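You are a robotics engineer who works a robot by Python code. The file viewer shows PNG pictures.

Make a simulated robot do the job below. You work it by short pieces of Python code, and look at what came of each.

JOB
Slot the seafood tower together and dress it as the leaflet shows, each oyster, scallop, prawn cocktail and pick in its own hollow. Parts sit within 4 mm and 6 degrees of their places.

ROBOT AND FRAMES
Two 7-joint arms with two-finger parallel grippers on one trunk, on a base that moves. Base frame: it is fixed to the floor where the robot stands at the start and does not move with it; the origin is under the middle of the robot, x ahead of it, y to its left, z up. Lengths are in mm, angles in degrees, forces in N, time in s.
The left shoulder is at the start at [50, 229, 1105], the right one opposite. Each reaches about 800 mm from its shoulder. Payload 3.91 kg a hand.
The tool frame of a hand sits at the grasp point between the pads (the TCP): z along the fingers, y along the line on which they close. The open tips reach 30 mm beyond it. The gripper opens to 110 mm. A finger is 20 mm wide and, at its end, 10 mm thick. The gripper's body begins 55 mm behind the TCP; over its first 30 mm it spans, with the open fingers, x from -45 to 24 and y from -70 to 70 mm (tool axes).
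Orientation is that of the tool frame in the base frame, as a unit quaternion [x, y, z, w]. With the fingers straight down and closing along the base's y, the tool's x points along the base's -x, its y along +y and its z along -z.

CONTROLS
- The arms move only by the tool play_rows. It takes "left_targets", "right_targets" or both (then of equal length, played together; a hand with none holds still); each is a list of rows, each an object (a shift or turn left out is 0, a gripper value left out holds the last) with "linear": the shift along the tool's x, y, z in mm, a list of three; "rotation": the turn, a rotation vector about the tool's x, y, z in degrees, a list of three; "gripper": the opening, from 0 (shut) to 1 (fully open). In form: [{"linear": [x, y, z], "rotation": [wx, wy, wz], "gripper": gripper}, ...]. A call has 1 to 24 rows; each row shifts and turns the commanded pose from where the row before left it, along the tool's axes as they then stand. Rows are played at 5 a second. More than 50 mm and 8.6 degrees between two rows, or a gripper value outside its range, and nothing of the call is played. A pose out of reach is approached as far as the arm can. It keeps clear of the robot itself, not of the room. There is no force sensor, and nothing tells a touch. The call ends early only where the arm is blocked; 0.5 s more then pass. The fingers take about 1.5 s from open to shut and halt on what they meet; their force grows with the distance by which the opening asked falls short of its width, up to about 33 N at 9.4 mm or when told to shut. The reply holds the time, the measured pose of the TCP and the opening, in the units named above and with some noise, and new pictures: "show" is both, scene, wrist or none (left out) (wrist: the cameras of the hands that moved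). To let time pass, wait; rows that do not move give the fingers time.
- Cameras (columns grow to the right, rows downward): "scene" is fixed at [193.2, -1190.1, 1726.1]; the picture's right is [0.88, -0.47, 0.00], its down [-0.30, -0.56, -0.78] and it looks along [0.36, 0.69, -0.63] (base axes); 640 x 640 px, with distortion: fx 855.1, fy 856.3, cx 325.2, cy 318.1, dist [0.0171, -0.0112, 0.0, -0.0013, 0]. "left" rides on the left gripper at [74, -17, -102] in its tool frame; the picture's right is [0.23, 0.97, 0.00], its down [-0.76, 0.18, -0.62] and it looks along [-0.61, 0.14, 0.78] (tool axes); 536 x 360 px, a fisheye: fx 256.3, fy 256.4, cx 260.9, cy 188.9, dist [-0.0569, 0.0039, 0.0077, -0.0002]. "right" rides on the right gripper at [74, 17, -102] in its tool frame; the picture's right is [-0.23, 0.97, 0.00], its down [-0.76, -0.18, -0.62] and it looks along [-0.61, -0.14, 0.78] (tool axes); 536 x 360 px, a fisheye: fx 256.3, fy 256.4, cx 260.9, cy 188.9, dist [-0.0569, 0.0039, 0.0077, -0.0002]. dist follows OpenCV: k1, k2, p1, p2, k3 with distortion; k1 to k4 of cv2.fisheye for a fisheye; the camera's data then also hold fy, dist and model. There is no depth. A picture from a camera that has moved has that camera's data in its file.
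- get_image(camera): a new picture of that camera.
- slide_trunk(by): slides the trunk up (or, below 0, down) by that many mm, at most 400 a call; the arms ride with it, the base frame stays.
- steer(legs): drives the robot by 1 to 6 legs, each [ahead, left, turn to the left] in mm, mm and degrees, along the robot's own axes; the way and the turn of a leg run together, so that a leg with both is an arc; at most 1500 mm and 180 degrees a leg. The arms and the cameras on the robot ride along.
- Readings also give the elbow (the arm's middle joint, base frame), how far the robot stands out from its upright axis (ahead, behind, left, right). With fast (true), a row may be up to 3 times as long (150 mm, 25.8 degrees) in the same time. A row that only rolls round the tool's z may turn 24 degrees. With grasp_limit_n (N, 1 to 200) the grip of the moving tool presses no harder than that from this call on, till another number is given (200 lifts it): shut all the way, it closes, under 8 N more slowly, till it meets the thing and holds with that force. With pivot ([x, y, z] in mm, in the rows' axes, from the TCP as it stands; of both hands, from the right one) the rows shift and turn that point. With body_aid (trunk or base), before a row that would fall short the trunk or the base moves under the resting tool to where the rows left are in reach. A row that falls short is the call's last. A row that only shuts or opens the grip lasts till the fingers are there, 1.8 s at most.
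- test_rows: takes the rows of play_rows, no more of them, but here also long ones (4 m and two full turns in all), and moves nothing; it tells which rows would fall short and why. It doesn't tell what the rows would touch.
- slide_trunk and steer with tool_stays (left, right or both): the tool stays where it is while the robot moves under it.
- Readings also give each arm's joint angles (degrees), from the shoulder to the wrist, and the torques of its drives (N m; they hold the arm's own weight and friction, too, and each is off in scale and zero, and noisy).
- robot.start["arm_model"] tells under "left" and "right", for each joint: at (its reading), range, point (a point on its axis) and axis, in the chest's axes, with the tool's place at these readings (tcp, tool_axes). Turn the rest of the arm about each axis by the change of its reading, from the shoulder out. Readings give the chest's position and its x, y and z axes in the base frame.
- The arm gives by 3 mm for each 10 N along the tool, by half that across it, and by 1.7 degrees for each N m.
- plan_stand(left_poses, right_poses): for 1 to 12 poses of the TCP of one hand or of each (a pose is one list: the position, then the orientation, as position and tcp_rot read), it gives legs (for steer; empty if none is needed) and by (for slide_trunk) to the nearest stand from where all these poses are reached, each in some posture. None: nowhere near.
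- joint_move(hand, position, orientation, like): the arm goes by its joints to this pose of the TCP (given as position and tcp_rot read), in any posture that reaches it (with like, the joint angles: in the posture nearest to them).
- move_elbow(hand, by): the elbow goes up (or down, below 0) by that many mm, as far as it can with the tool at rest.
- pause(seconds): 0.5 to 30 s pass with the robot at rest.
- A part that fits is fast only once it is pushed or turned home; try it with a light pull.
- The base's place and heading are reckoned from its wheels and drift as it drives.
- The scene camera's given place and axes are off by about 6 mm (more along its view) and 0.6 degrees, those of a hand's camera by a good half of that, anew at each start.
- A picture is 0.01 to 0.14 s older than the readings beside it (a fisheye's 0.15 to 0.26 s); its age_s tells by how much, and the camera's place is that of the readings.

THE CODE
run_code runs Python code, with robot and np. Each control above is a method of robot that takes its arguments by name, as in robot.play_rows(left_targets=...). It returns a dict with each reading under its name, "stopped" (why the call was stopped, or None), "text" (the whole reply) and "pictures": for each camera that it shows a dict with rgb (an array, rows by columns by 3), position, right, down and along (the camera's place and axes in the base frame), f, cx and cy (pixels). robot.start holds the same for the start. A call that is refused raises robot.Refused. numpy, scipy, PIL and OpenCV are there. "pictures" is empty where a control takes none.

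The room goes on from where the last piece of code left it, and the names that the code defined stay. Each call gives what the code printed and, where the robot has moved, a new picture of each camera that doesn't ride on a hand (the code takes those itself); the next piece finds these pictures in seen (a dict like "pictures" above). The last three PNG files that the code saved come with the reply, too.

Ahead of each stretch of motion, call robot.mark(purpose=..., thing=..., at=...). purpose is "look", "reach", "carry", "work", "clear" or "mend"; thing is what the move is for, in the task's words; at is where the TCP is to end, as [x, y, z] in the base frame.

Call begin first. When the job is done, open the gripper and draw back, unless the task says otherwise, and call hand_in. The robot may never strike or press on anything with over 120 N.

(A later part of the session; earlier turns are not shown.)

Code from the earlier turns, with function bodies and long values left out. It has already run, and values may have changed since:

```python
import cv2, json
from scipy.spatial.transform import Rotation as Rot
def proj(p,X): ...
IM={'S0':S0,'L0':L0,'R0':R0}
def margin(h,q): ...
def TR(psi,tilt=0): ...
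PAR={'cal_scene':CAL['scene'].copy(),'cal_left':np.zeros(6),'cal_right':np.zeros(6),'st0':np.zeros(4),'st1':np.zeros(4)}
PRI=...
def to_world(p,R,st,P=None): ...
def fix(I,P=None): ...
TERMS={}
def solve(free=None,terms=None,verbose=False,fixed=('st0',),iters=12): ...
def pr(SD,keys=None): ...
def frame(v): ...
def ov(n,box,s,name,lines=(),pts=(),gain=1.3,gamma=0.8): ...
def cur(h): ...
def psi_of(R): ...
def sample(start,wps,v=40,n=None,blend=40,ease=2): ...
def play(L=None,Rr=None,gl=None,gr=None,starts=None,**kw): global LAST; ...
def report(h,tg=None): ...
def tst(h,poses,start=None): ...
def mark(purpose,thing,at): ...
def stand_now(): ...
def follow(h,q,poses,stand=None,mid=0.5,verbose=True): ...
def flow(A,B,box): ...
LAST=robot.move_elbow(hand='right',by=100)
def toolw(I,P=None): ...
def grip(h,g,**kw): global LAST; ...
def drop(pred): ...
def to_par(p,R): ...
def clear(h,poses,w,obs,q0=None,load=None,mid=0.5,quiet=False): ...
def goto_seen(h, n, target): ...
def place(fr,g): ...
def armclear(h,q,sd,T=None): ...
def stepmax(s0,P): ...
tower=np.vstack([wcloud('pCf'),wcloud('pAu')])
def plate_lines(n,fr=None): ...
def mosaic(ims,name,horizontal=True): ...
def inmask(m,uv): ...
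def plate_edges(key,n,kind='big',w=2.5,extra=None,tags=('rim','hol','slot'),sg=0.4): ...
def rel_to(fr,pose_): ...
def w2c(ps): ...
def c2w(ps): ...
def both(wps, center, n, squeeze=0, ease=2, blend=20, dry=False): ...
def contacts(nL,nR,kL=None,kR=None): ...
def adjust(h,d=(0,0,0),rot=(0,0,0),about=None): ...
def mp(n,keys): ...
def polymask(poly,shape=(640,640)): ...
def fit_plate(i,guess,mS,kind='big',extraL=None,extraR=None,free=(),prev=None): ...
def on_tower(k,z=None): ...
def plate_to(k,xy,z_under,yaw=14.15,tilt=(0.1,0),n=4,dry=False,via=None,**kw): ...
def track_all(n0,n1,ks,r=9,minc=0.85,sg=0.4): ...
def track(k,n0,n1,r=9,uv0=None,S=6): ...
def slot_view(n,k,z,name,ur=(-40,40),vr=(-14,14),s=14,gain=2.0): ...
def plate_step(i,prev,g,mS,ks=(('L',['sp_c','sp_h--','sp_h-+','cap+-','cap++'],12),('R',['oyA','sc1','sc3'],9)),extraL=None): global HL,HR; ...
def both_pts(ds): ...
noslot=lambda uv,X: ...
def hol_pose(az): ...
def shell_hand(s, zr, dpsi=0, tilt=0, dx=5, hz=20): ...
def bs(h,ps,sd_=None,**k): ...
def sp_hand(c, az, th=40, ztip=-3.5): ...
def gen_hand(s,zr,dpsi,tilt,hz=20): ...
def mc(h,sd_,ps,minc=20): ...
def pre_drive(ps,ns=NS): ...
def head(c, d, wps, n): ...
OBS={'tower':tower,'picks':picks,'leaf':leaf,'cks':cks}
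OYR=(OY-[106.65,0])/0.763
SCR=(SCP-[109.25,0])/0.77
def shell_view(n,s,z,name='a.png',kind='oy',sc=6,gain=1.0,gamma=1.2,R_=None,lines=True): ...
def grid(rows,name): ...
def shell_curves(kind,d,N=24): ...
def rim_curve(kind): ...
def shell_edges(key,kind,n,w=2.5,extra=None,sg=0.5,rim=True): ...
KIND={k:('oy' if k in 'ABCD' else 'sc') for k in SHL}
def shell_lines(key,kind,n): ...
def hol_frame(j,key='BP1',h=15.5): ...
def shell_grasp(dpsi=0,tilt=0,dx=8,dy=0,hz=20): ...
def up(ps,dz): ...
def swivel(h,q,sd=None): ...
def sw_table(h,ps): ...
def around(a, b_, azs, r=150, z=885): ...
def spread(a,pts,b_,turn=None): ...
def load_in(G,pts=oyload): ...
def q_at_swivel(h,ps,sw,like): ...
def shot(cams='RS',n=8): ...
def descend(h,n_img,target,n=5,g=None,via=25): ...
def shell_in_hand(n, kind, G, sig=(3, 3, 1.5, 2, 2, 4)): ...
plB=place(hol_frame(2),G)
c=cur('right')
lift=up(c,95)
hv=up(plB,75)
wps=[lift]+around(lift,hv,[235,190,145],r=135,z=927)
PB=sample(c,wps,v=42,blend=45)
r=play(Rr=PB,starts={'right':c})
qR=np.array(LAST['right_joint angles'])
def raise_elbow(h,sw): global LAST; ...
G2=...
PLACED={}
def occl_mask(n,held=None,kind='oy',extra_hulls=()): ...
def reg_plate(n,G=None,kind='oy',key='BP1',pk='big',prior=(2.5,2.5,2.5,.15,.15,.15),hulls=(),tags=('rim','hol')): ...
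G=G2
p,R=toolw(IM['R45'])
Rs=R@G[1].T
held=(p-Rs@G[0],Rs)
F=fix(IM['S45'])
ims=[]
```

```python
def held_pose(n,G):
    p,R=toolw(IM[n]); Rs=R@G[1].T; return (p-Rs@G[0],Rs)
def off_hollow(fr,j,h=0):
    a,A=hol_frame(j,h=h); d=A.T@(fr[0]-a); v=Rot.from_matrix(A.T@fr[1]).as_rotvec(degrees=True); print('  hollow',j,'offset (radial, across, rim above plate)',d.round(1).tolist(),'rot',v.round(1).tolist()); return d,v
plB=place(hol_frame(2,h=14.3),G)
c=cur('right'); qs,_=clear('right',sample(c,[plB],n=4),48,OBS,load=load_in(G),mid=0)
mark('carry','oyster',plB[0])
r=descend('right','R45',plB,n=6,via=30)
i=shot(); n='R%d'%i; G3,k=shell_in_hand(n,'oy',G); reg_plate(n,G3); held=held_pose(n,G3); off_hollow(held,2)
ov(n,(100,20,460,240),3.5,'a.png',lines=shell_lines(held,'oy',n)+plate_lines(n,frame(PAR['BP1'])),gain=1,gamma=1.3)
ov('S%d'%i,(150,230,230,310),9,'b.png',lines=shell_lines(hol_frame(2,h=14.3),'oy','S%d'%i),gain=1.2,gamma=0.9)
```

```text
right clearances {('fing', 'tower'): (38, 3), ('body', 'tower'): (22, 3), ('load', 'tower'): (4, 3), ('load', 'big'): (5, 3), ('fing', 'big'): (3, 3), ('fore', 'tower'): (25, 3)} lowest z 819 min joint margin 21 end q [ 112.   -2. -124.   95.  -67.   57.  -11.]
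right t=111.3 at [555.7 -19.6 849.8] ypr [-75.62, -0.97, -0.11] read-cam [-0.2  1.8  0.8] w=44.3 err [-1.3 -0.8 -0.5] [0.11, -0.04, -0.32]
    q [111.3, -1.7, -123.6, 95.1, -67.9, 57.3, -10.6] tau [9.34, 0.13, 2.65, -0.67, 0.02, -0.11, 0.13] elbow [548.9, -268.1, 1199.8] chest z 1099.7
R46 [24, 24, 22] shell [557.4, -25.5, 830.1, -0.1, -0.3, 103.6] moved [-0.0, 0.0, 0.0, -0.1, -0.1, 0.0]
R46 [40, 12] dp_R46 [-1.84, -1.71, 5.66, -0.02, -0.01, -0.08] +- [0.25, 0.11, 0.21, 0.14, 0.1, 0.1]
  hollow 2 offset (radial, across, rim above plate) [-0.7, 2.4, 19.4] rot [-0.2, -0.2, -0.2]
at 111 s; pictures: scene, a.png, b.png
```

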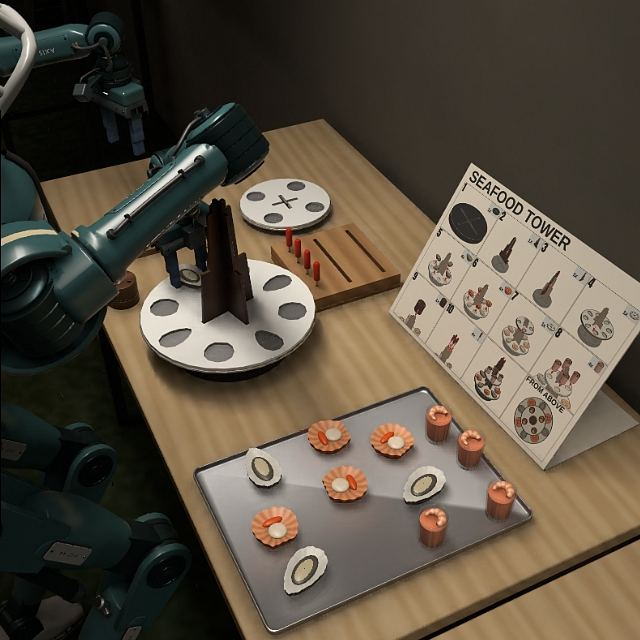

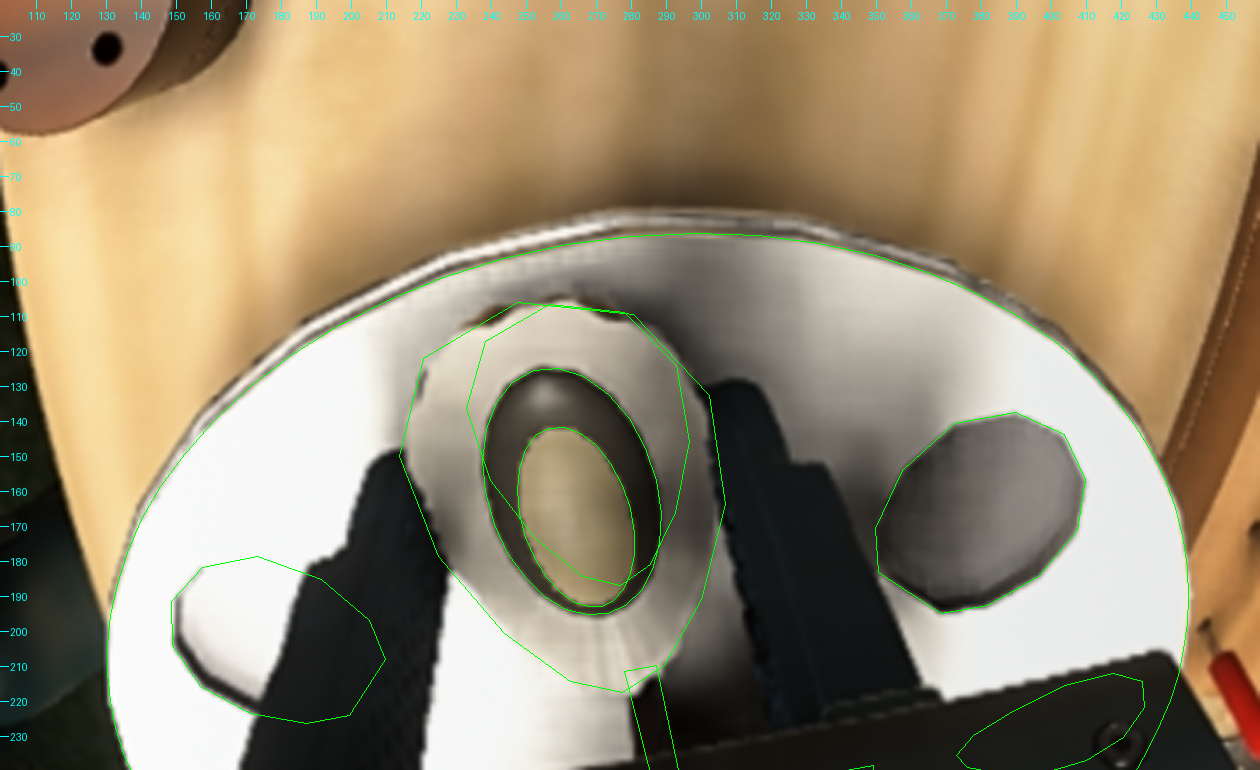

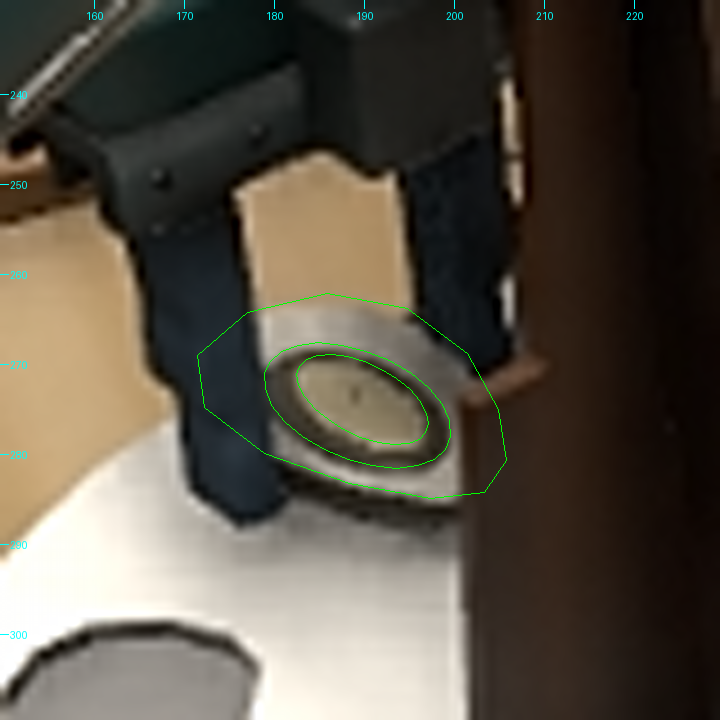

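```python
ov('S46',(130,240,325,380),6,'b.png',lines=plate_lines('S46',frame(PAR['BP1'])),gain=1.0,gamma=1.1)
keep=PAR['dp_R46'].copy(); PAR['dp_R46']=PAR['dp_R45'].copy()
ov('R46',(100,60,460,260),4,'a.png',lines=plate_lines('R46',frame(PAR['BP1'])),gain=1,gamma=1.3); PAR['dp_R46']=keep
ov('R46',(100,60,460,260),4,'c.png',gain=1,gamma=1.5)
print(flow(IM['S45'],IM['S46'],(140,295,185,350)),flow(IM['S45'],IM['S46'],(255,265,315,350)),flow(IM['S45'],IM['S46'],(200,335,290,375)))
```

```text
[-0.  0.] [-0.1 -0. ] [-0.1 -0.1]
at 111 s; pictures: b.png, a.png, c.png
```

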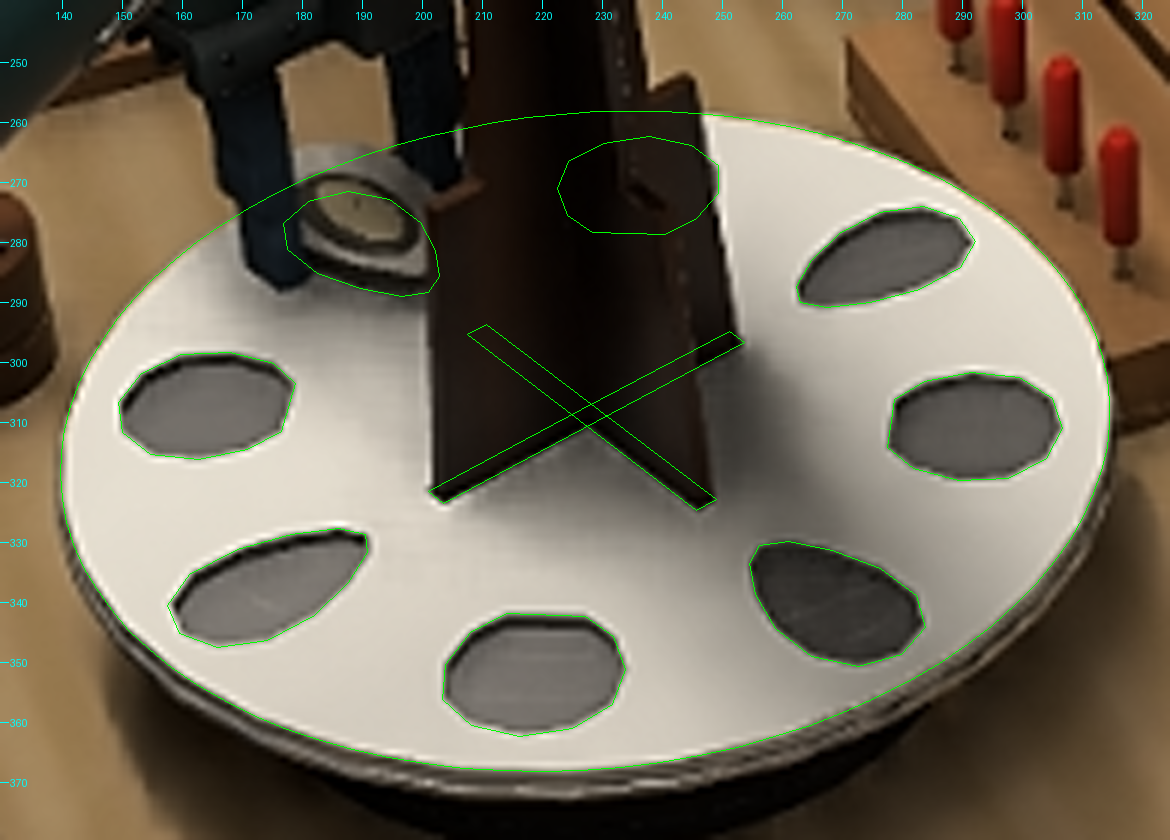

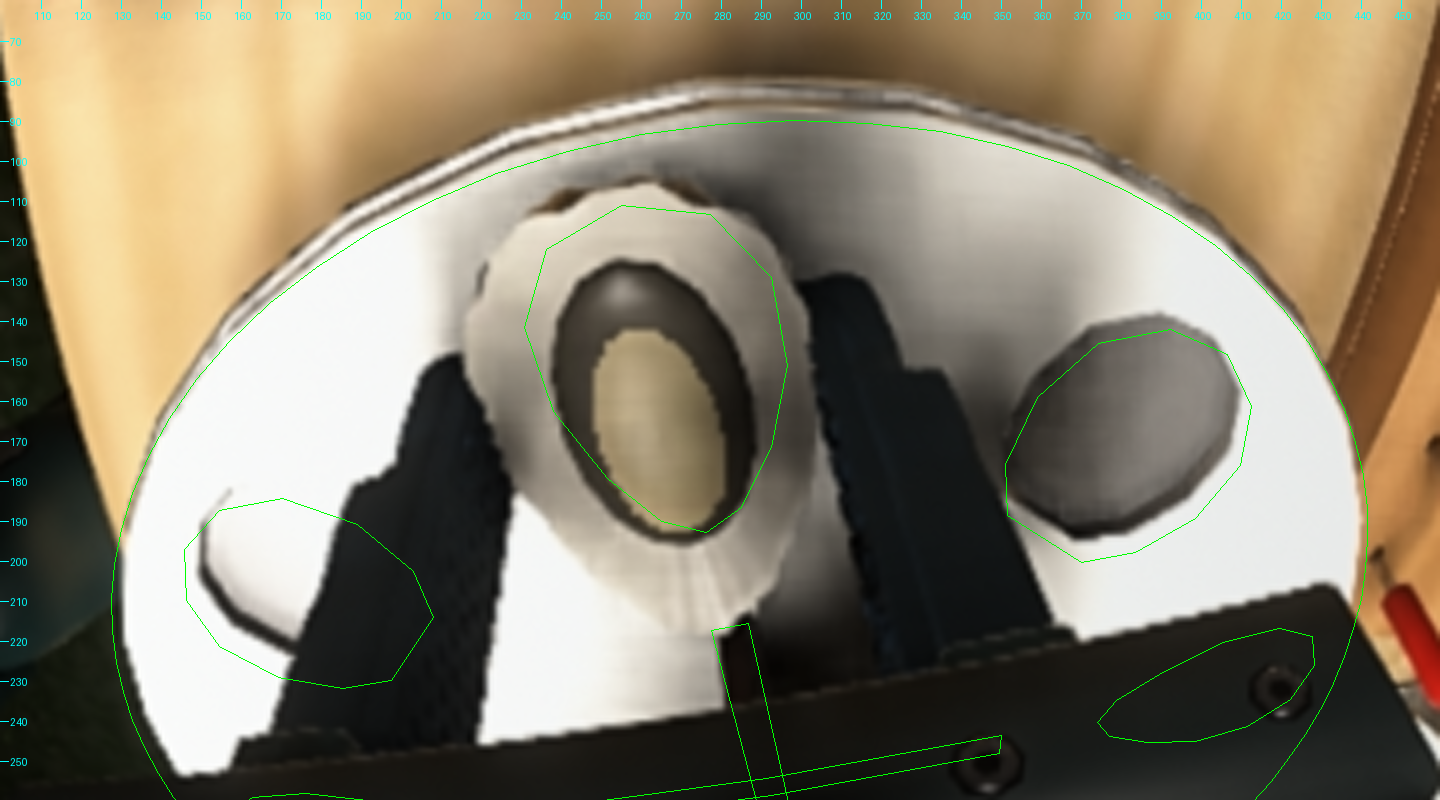

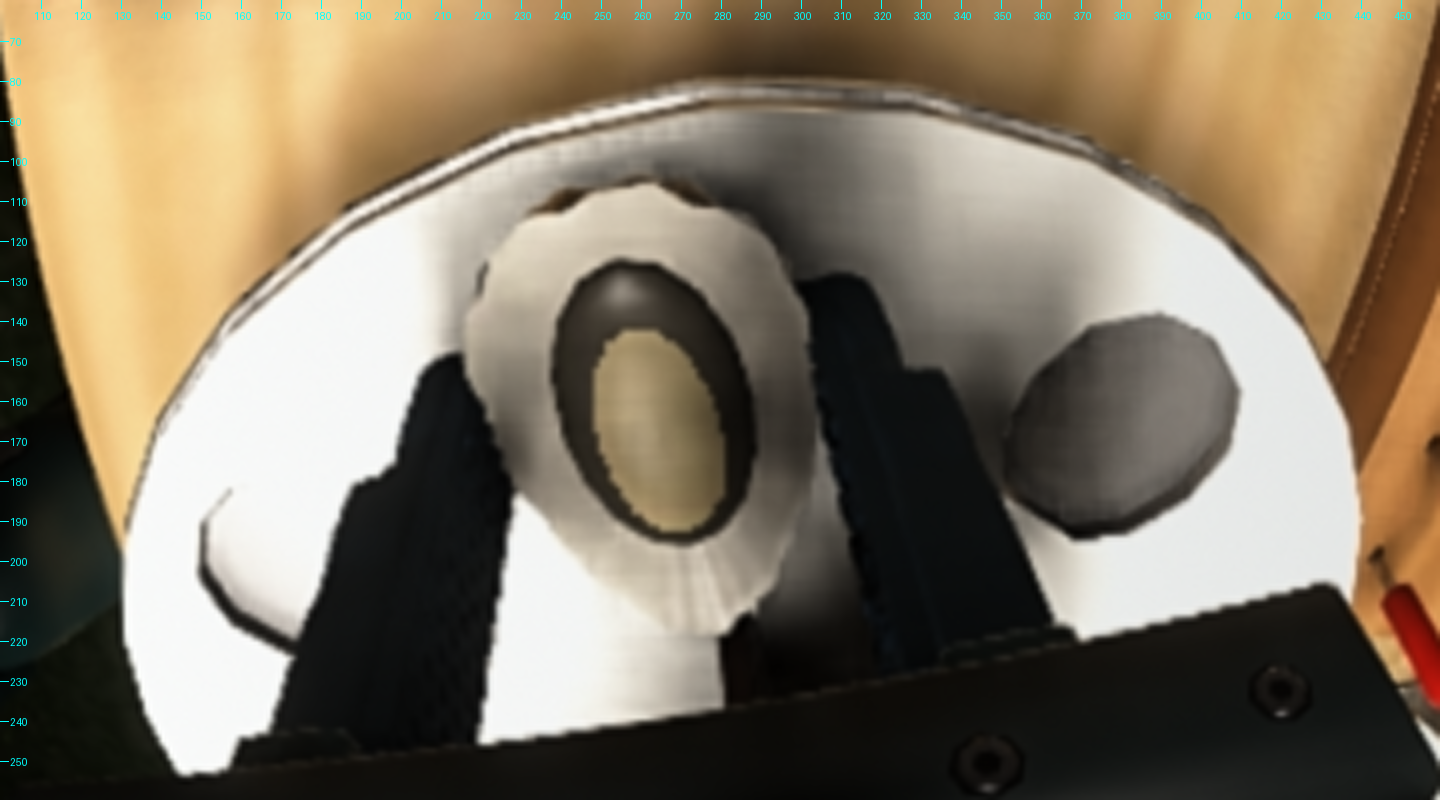

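```python
r=robot.get_image(camera='right'); print({k:v for k,v in r['pictures']['right'].items() if k not in('rgb',)}, r.get('time'), LAST['time'])
i=shot(); n='R%d'%i; print(flow(IM['R46'],IM[n],(350,130,420,205))); G3,k=shell_in_hand(n,'oy',G); reg_plate(n,G3); held=held_pose(n,G3); off_hollow(held,2)
print(IM['R46'].get('age_s'),IM[n].get('age_s'),IM['R46']['tool'][0],IM[n]['tool'][0])
```

```text
{'position': array([551.7,  59. , 950.9]), 'right': array([1., 0., 0.]), 'down': array([ 0. , -0.8,  0.6]), 'along': array([ 0. , -0.6, -0.8]), 'f': 256.3, 'cx': 260.9, 'cy': 188.9, 'fy': 256.4, 'dist': array([-0.1,  0. ,  0. , -0. ]), 'model': 'fisheye', 'age_s': 0.219} None 111.3
[0. 0.]
R47 [24, 24, 21] shell [557.4, -25.6, 830.1, -0.1, -0.3, 103.6] moved [-0.0, 0.0, 0.0, -0.1, -0.1, 0.0]
R47 [39, 12] dp_R47 [-1.88, -1.7, 5.69, -0.01, -0.02, -0.09] +- [0.25, 0.11, 0.21, 0.14, 0.1, 0.1]
  hollow 2 offset (radial, across, rim above plate) [-0.7, 2.4, 19.4] rot [-0.2, -0.2, -0.2]
0.219 0.219 [553.  -18.7 850.2] [553.  -18.7 850.2]
at 111 s; pictures: none, as the robot has not moved
```

```python
def wait(s=0.5):
    global LAST
    LAST=robot.pause(seconds=s)
wait(); report('right')
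i=shot(); n='R%d'%i; G3,k=shell_in_hand(n,'oy',G); reg_plate(n,G3); held=held_pose(n,G3); off_hollow(held,2)
ov(n,(100,20,460,240),3.5,'a.png',lines=shell_lines(held,'oy',n)+plate_lines(n,frame(PAR['BP1'])),gain=1,gamma=1.3)
```

```text
right t=111.8 at [555.7 -19.7 849.8] ypr [-75.59, -0.92, -0.05] read-cam [-0.2  1.8  0.9] w=44.5
    q [111.3, -1.6, -123.6, 95.2, -67.9, 57.2, -10.6] tau [9.41, 0.18, 2.82, -0.75, 0.22, 0.2, 0.09] elbow [548.9, -268.1, 1199.8] chest z 1099.6
R48 [24, 24, 20] shell [557.3, -25.6, 830.1, -0.2, -0.6, 103.6] moved [-0.0, 0.0, -0.0, -0.1, -0.3, 0.0]
R48 [39, 13] dp_R48 [-0.8, -1.9, 0.41, 0.03, -0.0, -0.04] +- [0.24, 0.1, 0.19, 0.14, 0.1, 0.1]
  hollow 2 offset (radial, across, rim above plate) [-1.2, 1.5, 14.2] rot [-0.3, -0.6, -0.2]
at 112 s; pictures: scene, a.png
```

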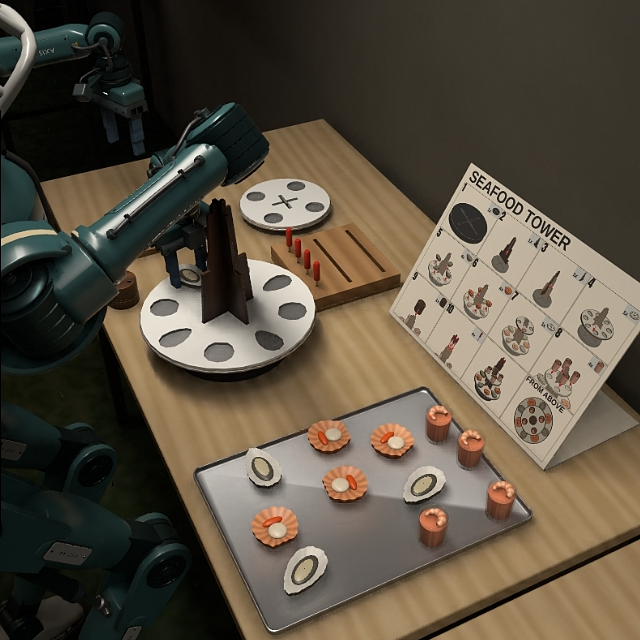

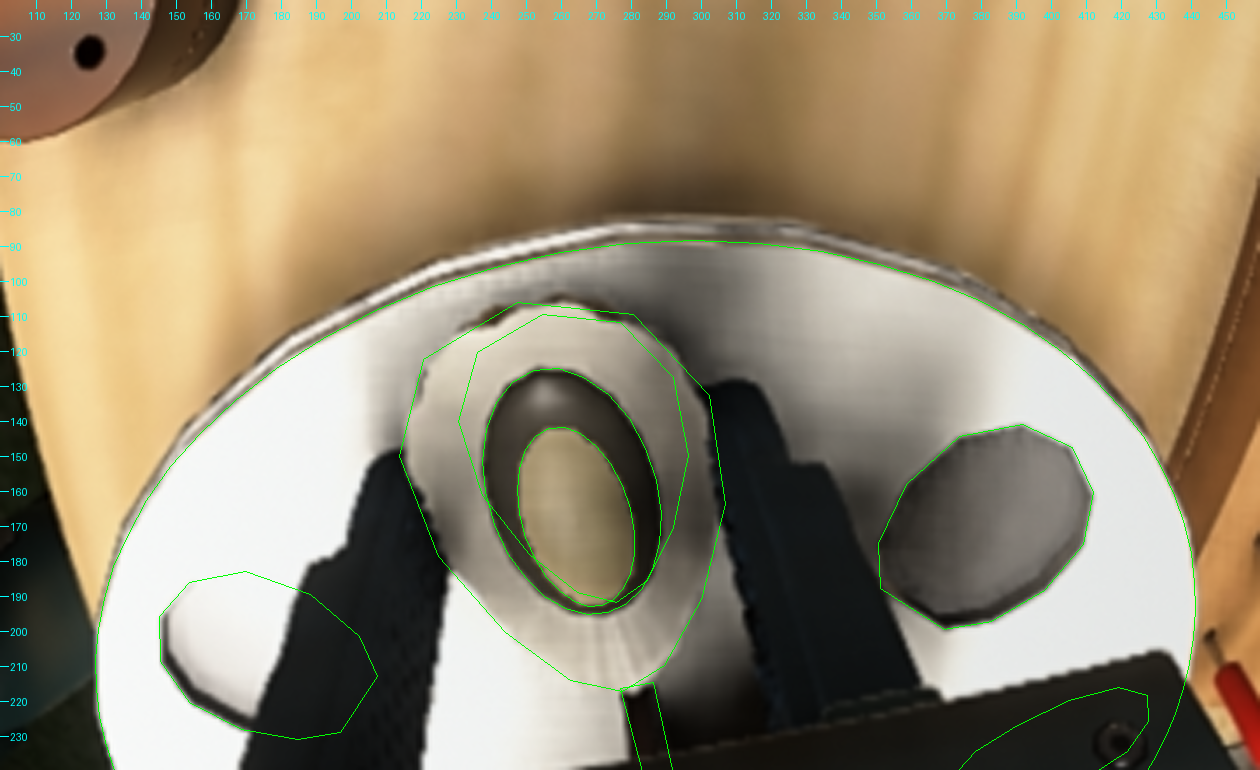

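```python
mark('clear','oyster',cur('right')[0]+[0,0,75])
grip('right',0.58)
def check_placed(j,kind,G):
    i=shot(); n='R%d'%i; G3,k=shell_in_hand(n,kind,G); reg_plate(n,G3,kind); held=held_pose(n,G3); off_hollow(held,j); PLACED[j]=(held,kind)
    ov(n,(100,20,460,240),3,'c.png',lines=shell_lines(held,kind,n)+plate_lines(n,frame(PAR['BP1'])),gain=1,gamma=1.3); return n
n=check_placed(2,'oy',G3)
c=cur('right'); qR=np.array(LAST['right_joint angles']); sd=stand_now()
for key,G in (('A',shell_grasp(180,-25)),('A',shell_grasp(0,0)),('C',shell_grasp()),('D',shell_grasp())):
    pk=place(frame(PAR['sh'+key]),G); hv=(pk[0]-pk[1][:,2]*70,pk[1]); lift=up(c,78)
    P=sample(c,[lift]+around(lift,hv,[145,190,235],r=135,z=927),v=44,blend=45)
    qs=follow('right',qR,P+[pk],mid=0,verbose=False); print(key,len(P),stepmax(c,P),'sw',[swivel('right',q) for q in qs][::2],'m',[round(margin('right',q)) for q in qs][::2],qs[-1].round(0))
```

```text
right t=112.3 at [556.6 -20.  848. ] ypr [-75.65, -0.87, -0.11] read-cam [0.  0.8 1.6] w=63.5
    q [111.2, -1.7, -123.7, 95.2, -68.0, 57.1, -10.5] tau [9.61, -0.32, 3.33, -1.36, 0.14, 0.13, 0.08] elbow [548.4, -270.9, 1201.7] chest z 1099.6
R49 [24, 24, 27] shell [558.4, -26.0, 828.5, 0.2, 0.0, 104.0] moved [0.1, -0.1, 0.2, 0.3, 0.7, 0.4]
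R49 [38, 7] dp_R49 [-1.78, -2.0, 0.99, 0.06, -0.06, -0.06] +- [0.27, 0.1, 0.22, 0.14, 0.11, 0.12]
  hollow 2 offset (radial, across, rim above plate) [-1.6, 1.5, 13.1] rot [0.0, 0.0, 0.2]
A 17 (np.float64(41.6), np.float64(2.3)) sw [129, 128, 130, 130, 122, 110, 85, 71, 70] m [22, 25, 27, 9, 3, 2, 2, 11, 15] [ 127.  118. -144.  124.  -92.   72.  -68.]
A 23 (np.float64(33.4), np.float64(8.6)) sw [129, 128, 127, 125, 123, 119, 114, 110, 101, 104, 109, 111] m [22, 25, 27, 24, 13, 7, 6, 4, 2, 2, 2, 2] [ 104.   72. -145.  141. -131.   73. -170.]
C 20 (np.float64(42.3), np.float64(5.4)) sw [129, 128, 133, 135, 133, 126, 112, 105, 106, 111, 122] m [22, 25, 27, 12, 6, 2, 2, 2, 2, 2, 2] [ 113.   69. -145.   80.  -75.   59.   -5.]
D 20 (np.float64(41.9), np.float64(4.6)) sw [129, 128, 133, 135, 132, 125, 100, 82, 75, 73, 79] m [22, 25, 27, 12, 6, 2, 2, 3, 12, 14, 18] [ 124.  127. -129.  116. -112.   89.  -24.]
at 112 s; pictures: scene, c.png
```

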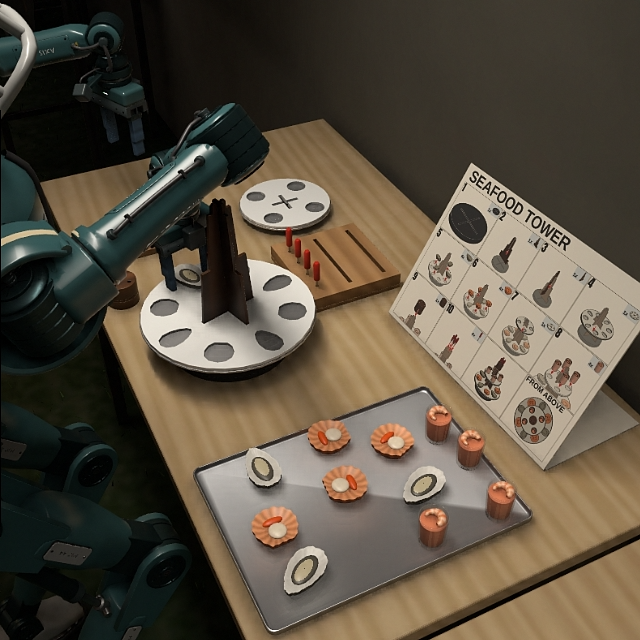

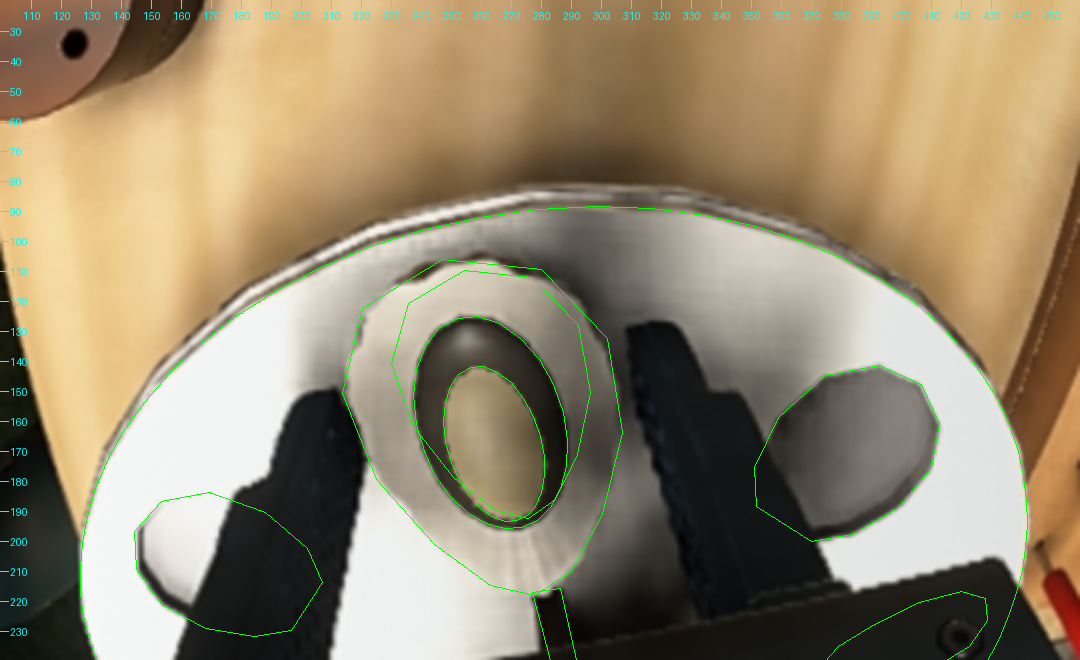

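```python
def hold(P,k=2): return list(P)+[P[-1]]*k
def back(ps,d): return (ps[0]-ps[1][:,2]*d,ps[1])
def obs():
    O=dict(OBS)
    for j,(fr,kd) in PLACED.items():
        o=OYR if kd=='oy' else SCR; O['p%d'%j]=fr[0]+np.vstack([np.c_[o*f,0*o[:,0]] for f in (1,0.6,0.2)])@fr[1].T
    return O
GA=shell_grasp(180,-18,hz=23); pkA=place(frame(PAR['shA']),GA); hvA=up(pkA,55); lift=up(c,76)
P1=sample(c,[lift],n=4,ease=1)
P2=sample(lift,around(lift,up(pkA,100),[145,190,235],r=135,z=927)+[hvA],v=44,blend=45)
q1=follow('right',qR,P1,mid=0,verbose=False)[-1]; q1=q_at_swivel('right',lift,95,q1)[0]
qs,_=clear('right',P2+[pkA],64,obs(),q0=q1,mid=0); print([swivel('right',q) for q in qs],len(P2),stepmax(lift,P2))
plA=place(hol_frame(6,h=13.5),GA); PA=sample(pkA,[up(pkA,85),up(plA,45),up(plA,22)],v=40,blend=40); qs2,_=clear('right',PA+[plA],48,obs(),q0=qs[-1],mid=0,load=load_in(GA))
```

```text
right clearances {('fing', 'tower'): (35, 5), ('body', 'tower'): (32, 4), ('fore', 'tower'): (48, 0), ('cam', 'tower'): (40, 7)} lowest z 759 min joint margin 2 end q [  72.  102. -103.  128.  -90.   53.  -58.]
[95, 95, 94, 94, 93, 92, 91, 90, 90, 89, 92, 94, 97, 100, 102, 109] 15 (np.float64(42.4), np.float64(2.1))
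right clearances {('load', 'big'): (6, 11), ('fing', 'big'): (4, 11), ('cam', 'tower'): (29, 11), ('load', 'tower'): (3, 11), ('fing', 'tower'): (41, 11)} lowest z 772 min joint margin 11 end q [ 78.  59. -89. 114. -87.  71. -41.]
at 112 s; pictures: none, as the robot has not moved
```

```python
flatA=(up(pkA,100)[0],TR(psi_of(pkA[1])[0],0))
P2=sample(lift,around(lift,flatA,[145,190,235],r=133,z=927)[:-1]+[up(pkA,95),hvA],v=44,blend=45)
qs,_=clear('right',P2+[pkA],64,obs(),q0=q1,mid=0); print([round(margin('right',q)) for q in qs],stepmax(lift,P2))
r=play(Rr=P1,starts={'right':c})
if not r['stopped']:
    raise_elbow('right',95)
    print(tst('right',P2,lift))
    mark('reach','oyster',pkA[0])
    r=play(Rr=hold(P2),gr=0.6,starts={'right':cur('right')})
i=shot(); n='R%d'%i
def reg_tray(n,keys,prior=(3,3,2,.15,.15,.15)):
    PRI['dp_'+n]=(np.zeros(6),np.array(prior))
    for rep in range(3):
        c_=[shell_edges('sh'+k,KIND[k],n,w=(5,3,1.5)[rep]) for k in keys]; SD=solve(free=['dp_'+n])
    drop(lambda l:l[0]=='edge' and l[2]==n); print(n,c_,end=' '); pr(SD)
LEFT=list('ACD1234')
reg_tray(n,LEFT)
ov(n,(0,0,536,280),2.5,'a.png',lines=sum([shell_lines('sh'+k,KIND[k],n) for k in LEFT],[]),gain=1,gamma=1.1)
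```

```text
right clearances {('fing', 'tower'): (33, 5), ('body', 'tower'): (30, 4), ('fore', 'tower'): (48, 0), ('cam', 'tower'): (29, 7)} lowest z 759 min joint margin 2 end q [ 67. 102. -99. 128. -89.  52. -58.]
[27, 27, 27, 21, 13, 8, 7, 6, 3, 2, 2, 5, 10, 12, 12, 16] (np.float64(41.9), np.float64(3.9))
right t=113.5 at [556.5 -19.  925. ] ypr [-75.65, -0.89, -0.13] read-cam [ 0.  -0.2  0. ] w=63.5 err [-0.1  1.   1. ] [-0.02, 0.01, -0.0]
    q [118.5, 1.5, -117.6, 96.2, -61.4, 64.4, -13.4] tau [9.96, 0.29, 3.52, -1.4, 0.19, 0.14, 0.12] elbow [536.1, -286.0, 1241.1] chest z 1102.1
elbow by -113 None
right t=114.8 at [556.7 -18.9 925. ] ypr [-75.67, -1.0, -0.15] read-cam [ 0.1 -0.2  0. ] w=63.5 err [ 0.2  0.1 -0. ] [-0.12, -0.0, -0.02]
    q [97.5, 7.8, -94.5, 96.1, -83.1, 86.8, -6.4] tau [10.39, -0.99, 3.98, -0.45, 0.15, -0.1, 0.09] elbow [570.2, -313.0, 1134.3] chest z 1097.2
swivel 98
every row is in reach
right t=118.3 at [ 500.5 -444.   849.1] ypr [-90.9, 17.61, 0.4] read-cam [0.5 1.7 1.8] w=66.6 err [0.3 1.2 3.1] [-0.4, -0.37, 0.4]
    q [88.7, 107.7, -104.0, 132.4, -85.1, 68.1, -57.3] tau [1.54, -1.55, 3.29, 1.04, 0.26, -0.17, 0.13] elbow [239.4, -651.7, 1095.1] chest z 1098.4
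R50 [[24, 24, 6], [0, 0, 0], [0, 0, 0], [18, 23, 28], [24, 23, 33], [0, 9, 10], [0, 0, 10]] dp_R50 [-3.07, -1.75, -0.24, -0.04, 0.12, -0.2] +- [0.16, 0.22, 0.29, 0.13, 0.1, 0.04]
at 118 s; pictures: scene, a.png
```

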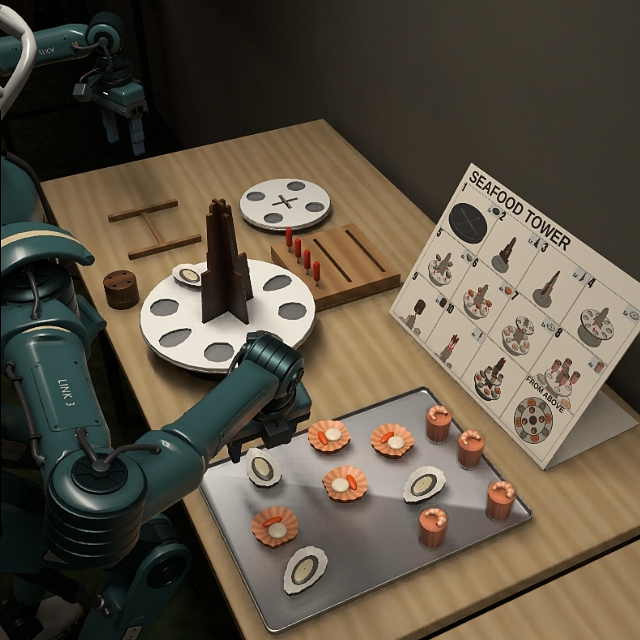

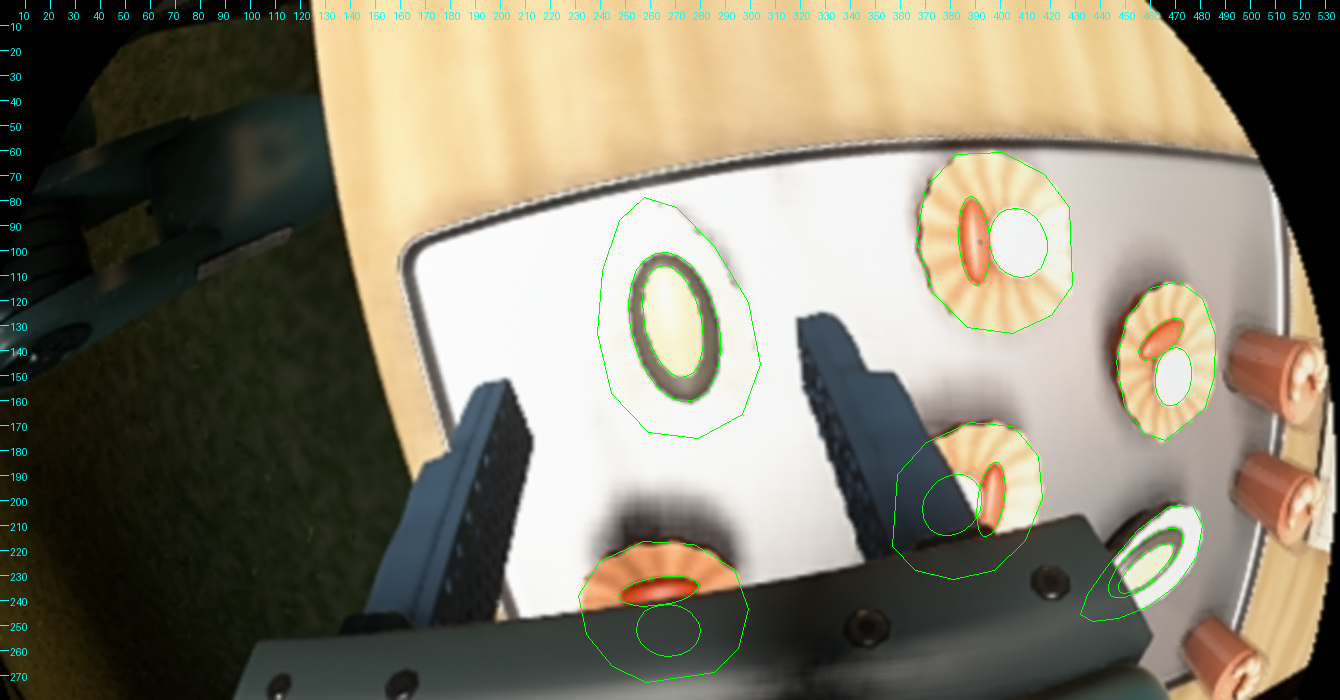

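```python
WID={'oy':(42,49),'sc':(55,65)}
def pick_shell(key,G,n_img,thing,lim=10):
    kind=KIND[key]; pk=place(frame(PAR['sh'+key]),G); mark('reach',thing,pk[0])
    r=descend('right',n_img,pk,n=4,via=28)
    if r['stopped']: return None
    grip('right',0,grasp_limit_n=lim); LEFT.remove(key)
    i=shot(); n='R%d'%i; G2,k=shell_in_hand(n,kind,G); w=LAST['right_gripper_width']
    ov(n,(130,40,400,260),3,'a.png',lines=shell_lines(k,kind,n),gain=1,gamma=1.1)
    if not WID[kind][0]<w<WID[kind][1]: print('odd width',w); return None
    return G2
def carry_shell(kind,G,j,wpf,thing,hover=24,h=13.5,dry=False,c=None,q0=None,turn=None):
    pl=place(hol_frame(j,h=h),G); c=cur('right') if c is None else c; hv=up(pl,hover)
    P=sample(c,wpf(c,hv),v=42,blend=40,n=None)
    o=OYR if kind=='oy' else SCR; ld=np.vstack([np.c_[o,0*o[:,0]],np.c_[o*.7,0*o[:,0]-17]])
    qs,bb=clear('right',P+[pl],48 if kind=='oy' else 62,obs(),load=load_in(G,ld),mid=0,q0=q0); print(len(P),stepmax(c,P),[swivel('right',q) for q in qs][::3],'m',[round(margin('right',q)) for q in qs][::2])
    if dry: return qs
    mark('carry',thing,pl[0]); r=play(Rr=hold(P),starts={'right':c})
    if r['stopped']: return None
    i=shot(); n='R%d'%i; G2,k=shell_in_hand(n,kind,G); reg_plate(n,G2,kind); held=held_pose(n,G2); off_hollow(held,j)
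    ov(n,(60,10,500,250),2.6,'b.png',lines=shell_lines(held,kind,n)+plate_lines(n,frame(PAR['BP1'])),gain=1,gamma=1.3)
    return G2,n
G=pick_shell('A',GA,n,'oyster')
if G is not None:
    res=carry_shell('oy',G,6,lambda c,hv:[up(c,80)]+spread(up(c,80),[],up(hv,14))+[hv],'oyster')
```

```text
right t=119.5 at [ 504.9 -444.3  792. ] ypr [-91.02, 18.48, 0.06] read-cam [-1.3  1.7 -0.8] w=66.6 err [ 0.9 -1.6  0.1] [0.44, 0.29, -0.11]
    q [83.0, 102.5, -111.6, 127.3, -89.9, 56.0, -58.9] tau [2.17, -0.41, 3.23, 1.32, 0.28, -0.15, 0.13] elbow [270.7, -652.6, 1096.1] chest z 1098.4
right t=121.5 at [ 504.8 -444.4  792.1] ypr [-91.03, 18.46, 0.08] read-cam [-1.2  1.7 -0.8] w=44.3
    q [83.0, 102.5, -111.6, 127.3, -89.9, 56.0, -58.9] tau [2.29, -0.5, 3.21, 1.31, 0.36, -0.19, 0.1] elbow [266.4, -653.8, 1099.0] chest z 1098.4
R51 [24, 24, 11] shell [504.1, -428.2, 770.2, 0.1, -1.2, -91.2] moved [-0.2, 1.8, 0.6, 0.3, -1.6, 0.1]
right clearances {('fing', 'big'): (2, 10), ('load', 'big'): (4, 10), ('cam', 'tower'): (35, 10), ('load', 'tower'): (6, 10), ('fing', 'tower'): (42, 10)} lowest z 774 min joint margin 12 end q [  87.   60. -100.  114.  -82.   65.  -43.]
10 (np.float64(39.6), np.float64(2.6)) [104, 94, 94, 95] m [16, 12, 14, 21, 28, 30]
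right t=124.0 at [ 611.1 -249.1  873.6] ypr [-76.6, 19.47, -0.45] read-cam [-2.4  0.8  0.8] w=44.4 err [-1.7  1.1 -0.8] [-0.23, 0.03, -0.07]
    q [87.8, 60.3, -97.2, 115.2, -81.7, 67.5, -41.4] tau [8.19, -0.85, 4.29, 0.77, 0.28, -0.46, 0.12] elbow [478.1, -568.1, 1092.8] chest z 1105.3
R52 [24, 24, 20] shell [606.5, -233.0, 851.7, -0.2, -0.7, -76.6] moved [-0.0, 0.0, 0.0, 0.2, -0.5, 0.0]
R52 [38, 30] dp_R52 [-3.33, -3.04, 0.52, -0.05, 0.08, -0.14] +- [0.26, 0.18, 0.21, 0.12, 0.1, 0.06]
  hollow 6 offset (radial, across, rim above plate) [1.5, -5.7, 36.2] rot [-0.2, -0.8, -0.5]
at 124 s; pictures: scene, a.png, b.png
```

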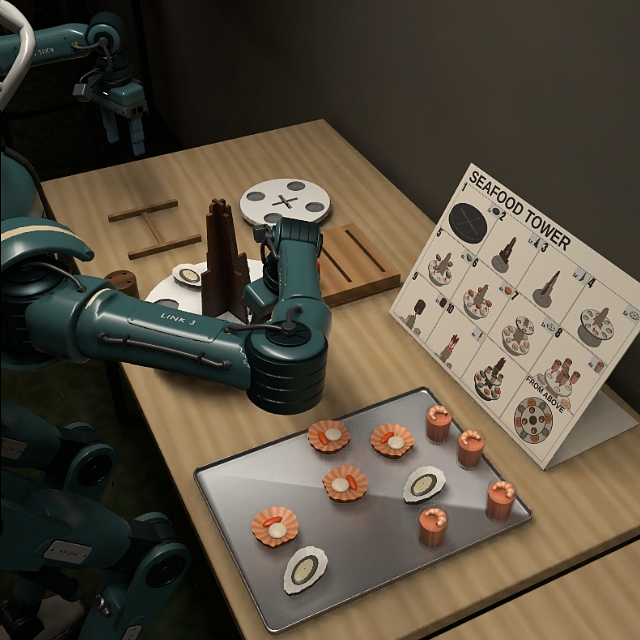

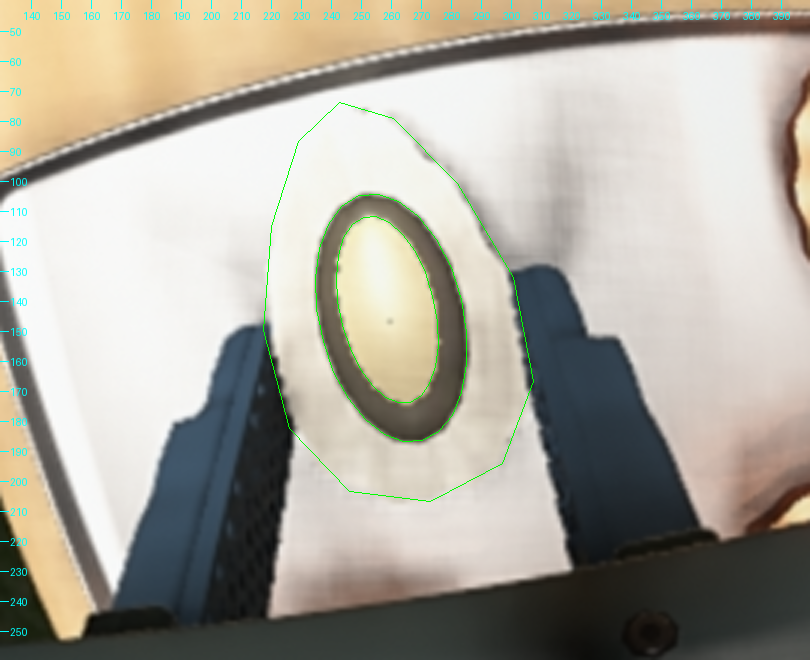

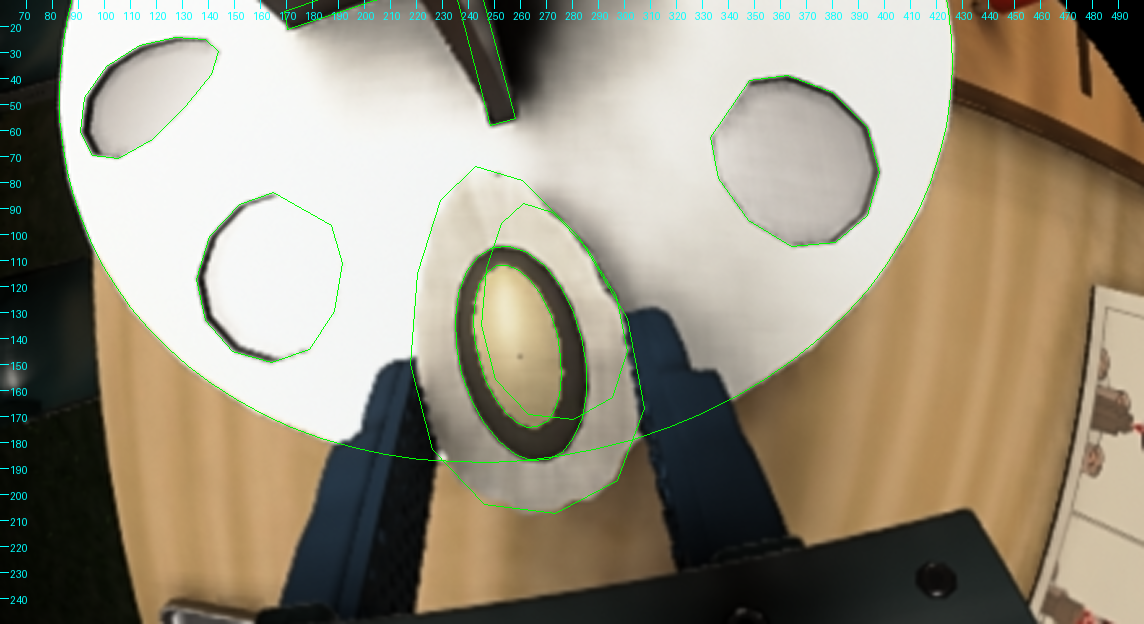

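```python
sh=np.array([-2,-2.2,0.3]); PAR['st4'][:3]+=sh
for nn,I in IM.items():
    if I['stand']==4 and 'dp_'+nn in PAR: PAR['dp_'+nn][:3]-=sh
def shell_in_hand(n,kind,G,sig=(3,3,1.5,.3,.3,4),level=False):
    p,R=toolw(IM[n]); Rs=R@G[1].T; k='SH'+n; PAR[k]=to_par(p-Rs@G[0],Rs)
    if level: PAR[k][3:5]=0
    PRI[k]=(PAR[k].copy(),np.array(sig,float))
    for rep in range(3):
        c_=shell_edges(k,kind,n,w=(5,3,1.5)[rep]); solve(free=[k])
    res=np.concatenate([f(PAR) for l,(ks,f) in TERMS.items() if k in ks and not l[1].endswith('r')])
    drop(lambda l:k in TERMS[l][0]); G2=rel_to(frame(PAR[k]),(p,R))
    print(n,c_,'rms %.2f'%(0.5*np.sqrt((res**2).mean())),'shell',PAR[k].round(1).tolist(),'moved',(PAR[k]-PRI[k][0]).round(1).tolist()); return G2,k
def descend(h,n_img,target,n=5,g=None,via=25,hld=0):
    t=goto_seen(h,n_img,target); c=to_world(*IM[n_img]['tool'],IM[n_img]['stand'])
    w=[up(t,via),t] if via and c[0][2]-t[0][2]>via+6 else [t]
    P=hold(sample(c,w,n=n,blend=15 if via>15 else 4,ease=2),hld)
    return play(**{('L' if h=='left' else 'Rr'):P,('gl' if h=='left' else 'gr'):g},starts={h:c})
def pick_shell(key,G,n_img,thing,lim=10):
    kind=KIND[key]; pk=place(frame(PAR['sh'+key]),G); mark('reach',thing,pk[0])
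    r=descend('right',n_img,pk,n=4,via=28)
    if r['stopped']: return None
    grip('right',0,grasp_limit_n=lim); LEFT.remove(key)
    i=shot(); n='R%d'%i; G2,k=shell_in_hand(n,kind,G,level=True); w=LAST['right_gripper_width']
    ov(n,(130,40,400,260),3,'a.png',lines=shell_lines(k,kind,n),gain=1,gamma=1.1)
    if not WID[kind][0]<w<WID[kind][1]: print('odd width',w); return None
    return G2
def set_shell(kind,G,j,n,thing,h=13.5,opn=0.58):
    pl=place(hol_frame(j,h=h),G); mark('carry',thing,pl[0])
    r=descend('right',n,pl,n=4,via=12,hld=2)
    if r['stopped']: return False
    i=shot(); n='R%d'%i; G3,k=shell_in_hand(n,kind,G); reg_plate(n,G3,kind); held=held_pose(n,G3); d,v=off_hollow(held,j)
    ov(n,(60,10,500,250),2.6,'c.png',lines=shell_lines(held,kind,n)+plate_lines(n,frame(PAR['BP1'])),gain=1,gamma=1.3)
    if np.hypot(d[0],d[1])>2.0 or abs(d[2]-h)>1.8 or np.abs(v).max()>2.5: print('not letting go'); globals()['GH']=(G3,n); return False
    mark('clear',thing,pl[0]+[0,0,60]); grip('right',opn); check_placed(j,kind,G3); return True
G,k=shell_in_hand('R51','oy',GA,level=True); G,k=shell_in_hand('R52','oy',G)
ok=set_shell('oy',G,6,'R52','oyster')
```

```text
R51 [24, 24, 11] rms 0.25 shell [504.2, -428.2, 770.5, 0.0, -0.1, -91.4] moved [-0.1, 1.8, 0.9, 0.0, -0.1, -0.1]
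R52 [24, 24, 20] rms 0.25 shell [603.3, -236.1, 852.6, -0.5, 0.9, -77.0] moved [0.0, 0.0, 0.1, 0.0, -0.1, -0.0]
right t=125.3 at [ 614.1 -247.5  852. ] ypr [-75.61, 18.89, 0.1] read-cam [0.5 0.9 0.4] w=44.4 err [0.1 0.6 0.9] [0.23, 0.0, 0.11]
    q [85.4, 58.3, -98.2, 113.0, -84.3, 65.4, -42.5] tau [8.63, -0.78, 4.15, 0.5, 0.19, -0.42, 0.1] elbow [484.8, -561.1, 1088.9] chest z 1105.3
R53 [24, 24, 19] rms 0.26 shell [609.6, -231.8, 830.4, 0.1, 0.2, -75.9] moved [0.0, -0.0, 0.0, 0.0, -0.1, 0.1]
R53 [35, 30] dp_R53 [0.15, -0.37, -0.3, -0.01, 0.01, -0.12] +- [0.21, 0.14, 0.18, 0.11, 0.09, 0.06]
  hollow 6 offset (radial, across, rim above plate) [-0.7, 1.7, 14.0] rot [0.2, 0.2, 0.2]
right t=126.1 at [ 614.3 -247.4  852. ] ypr [-75.61, 18.89, 0.1] read-cam [0.5 0.8 0.4] w=63.3
    q [85.4, 58.3, -98.2, 113.0, -84.3, 65.4, -42.5] tau [8.24, -1.02, 4.12, 0.8, 0.33, -0.31, 0.1] elbow [484.8, -561.1, 1088.9] chest z 1105.3
R54 [24, 24, 29] rms 0.30 shell [609.5, -231.7, 830.2, 0.1, 0.2, -76.0] moved [-0.2, -0.0, -0.1, -0.0, -0.1, -0.0]
R54 [35, 30] dp_R54 [0.15, -0.54, -0.25, -0.02, -0.02, -0.15] +- [0.22, 0.14, 0.18, 0.11, 0.09, 0.06]
  hollow 6 offset (radial, across, rim above plate) [-0.6, 1.6, 13.9] rot [0.2, 0.1, 0.2]
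at 126 s; pictures: scene, c.png
```

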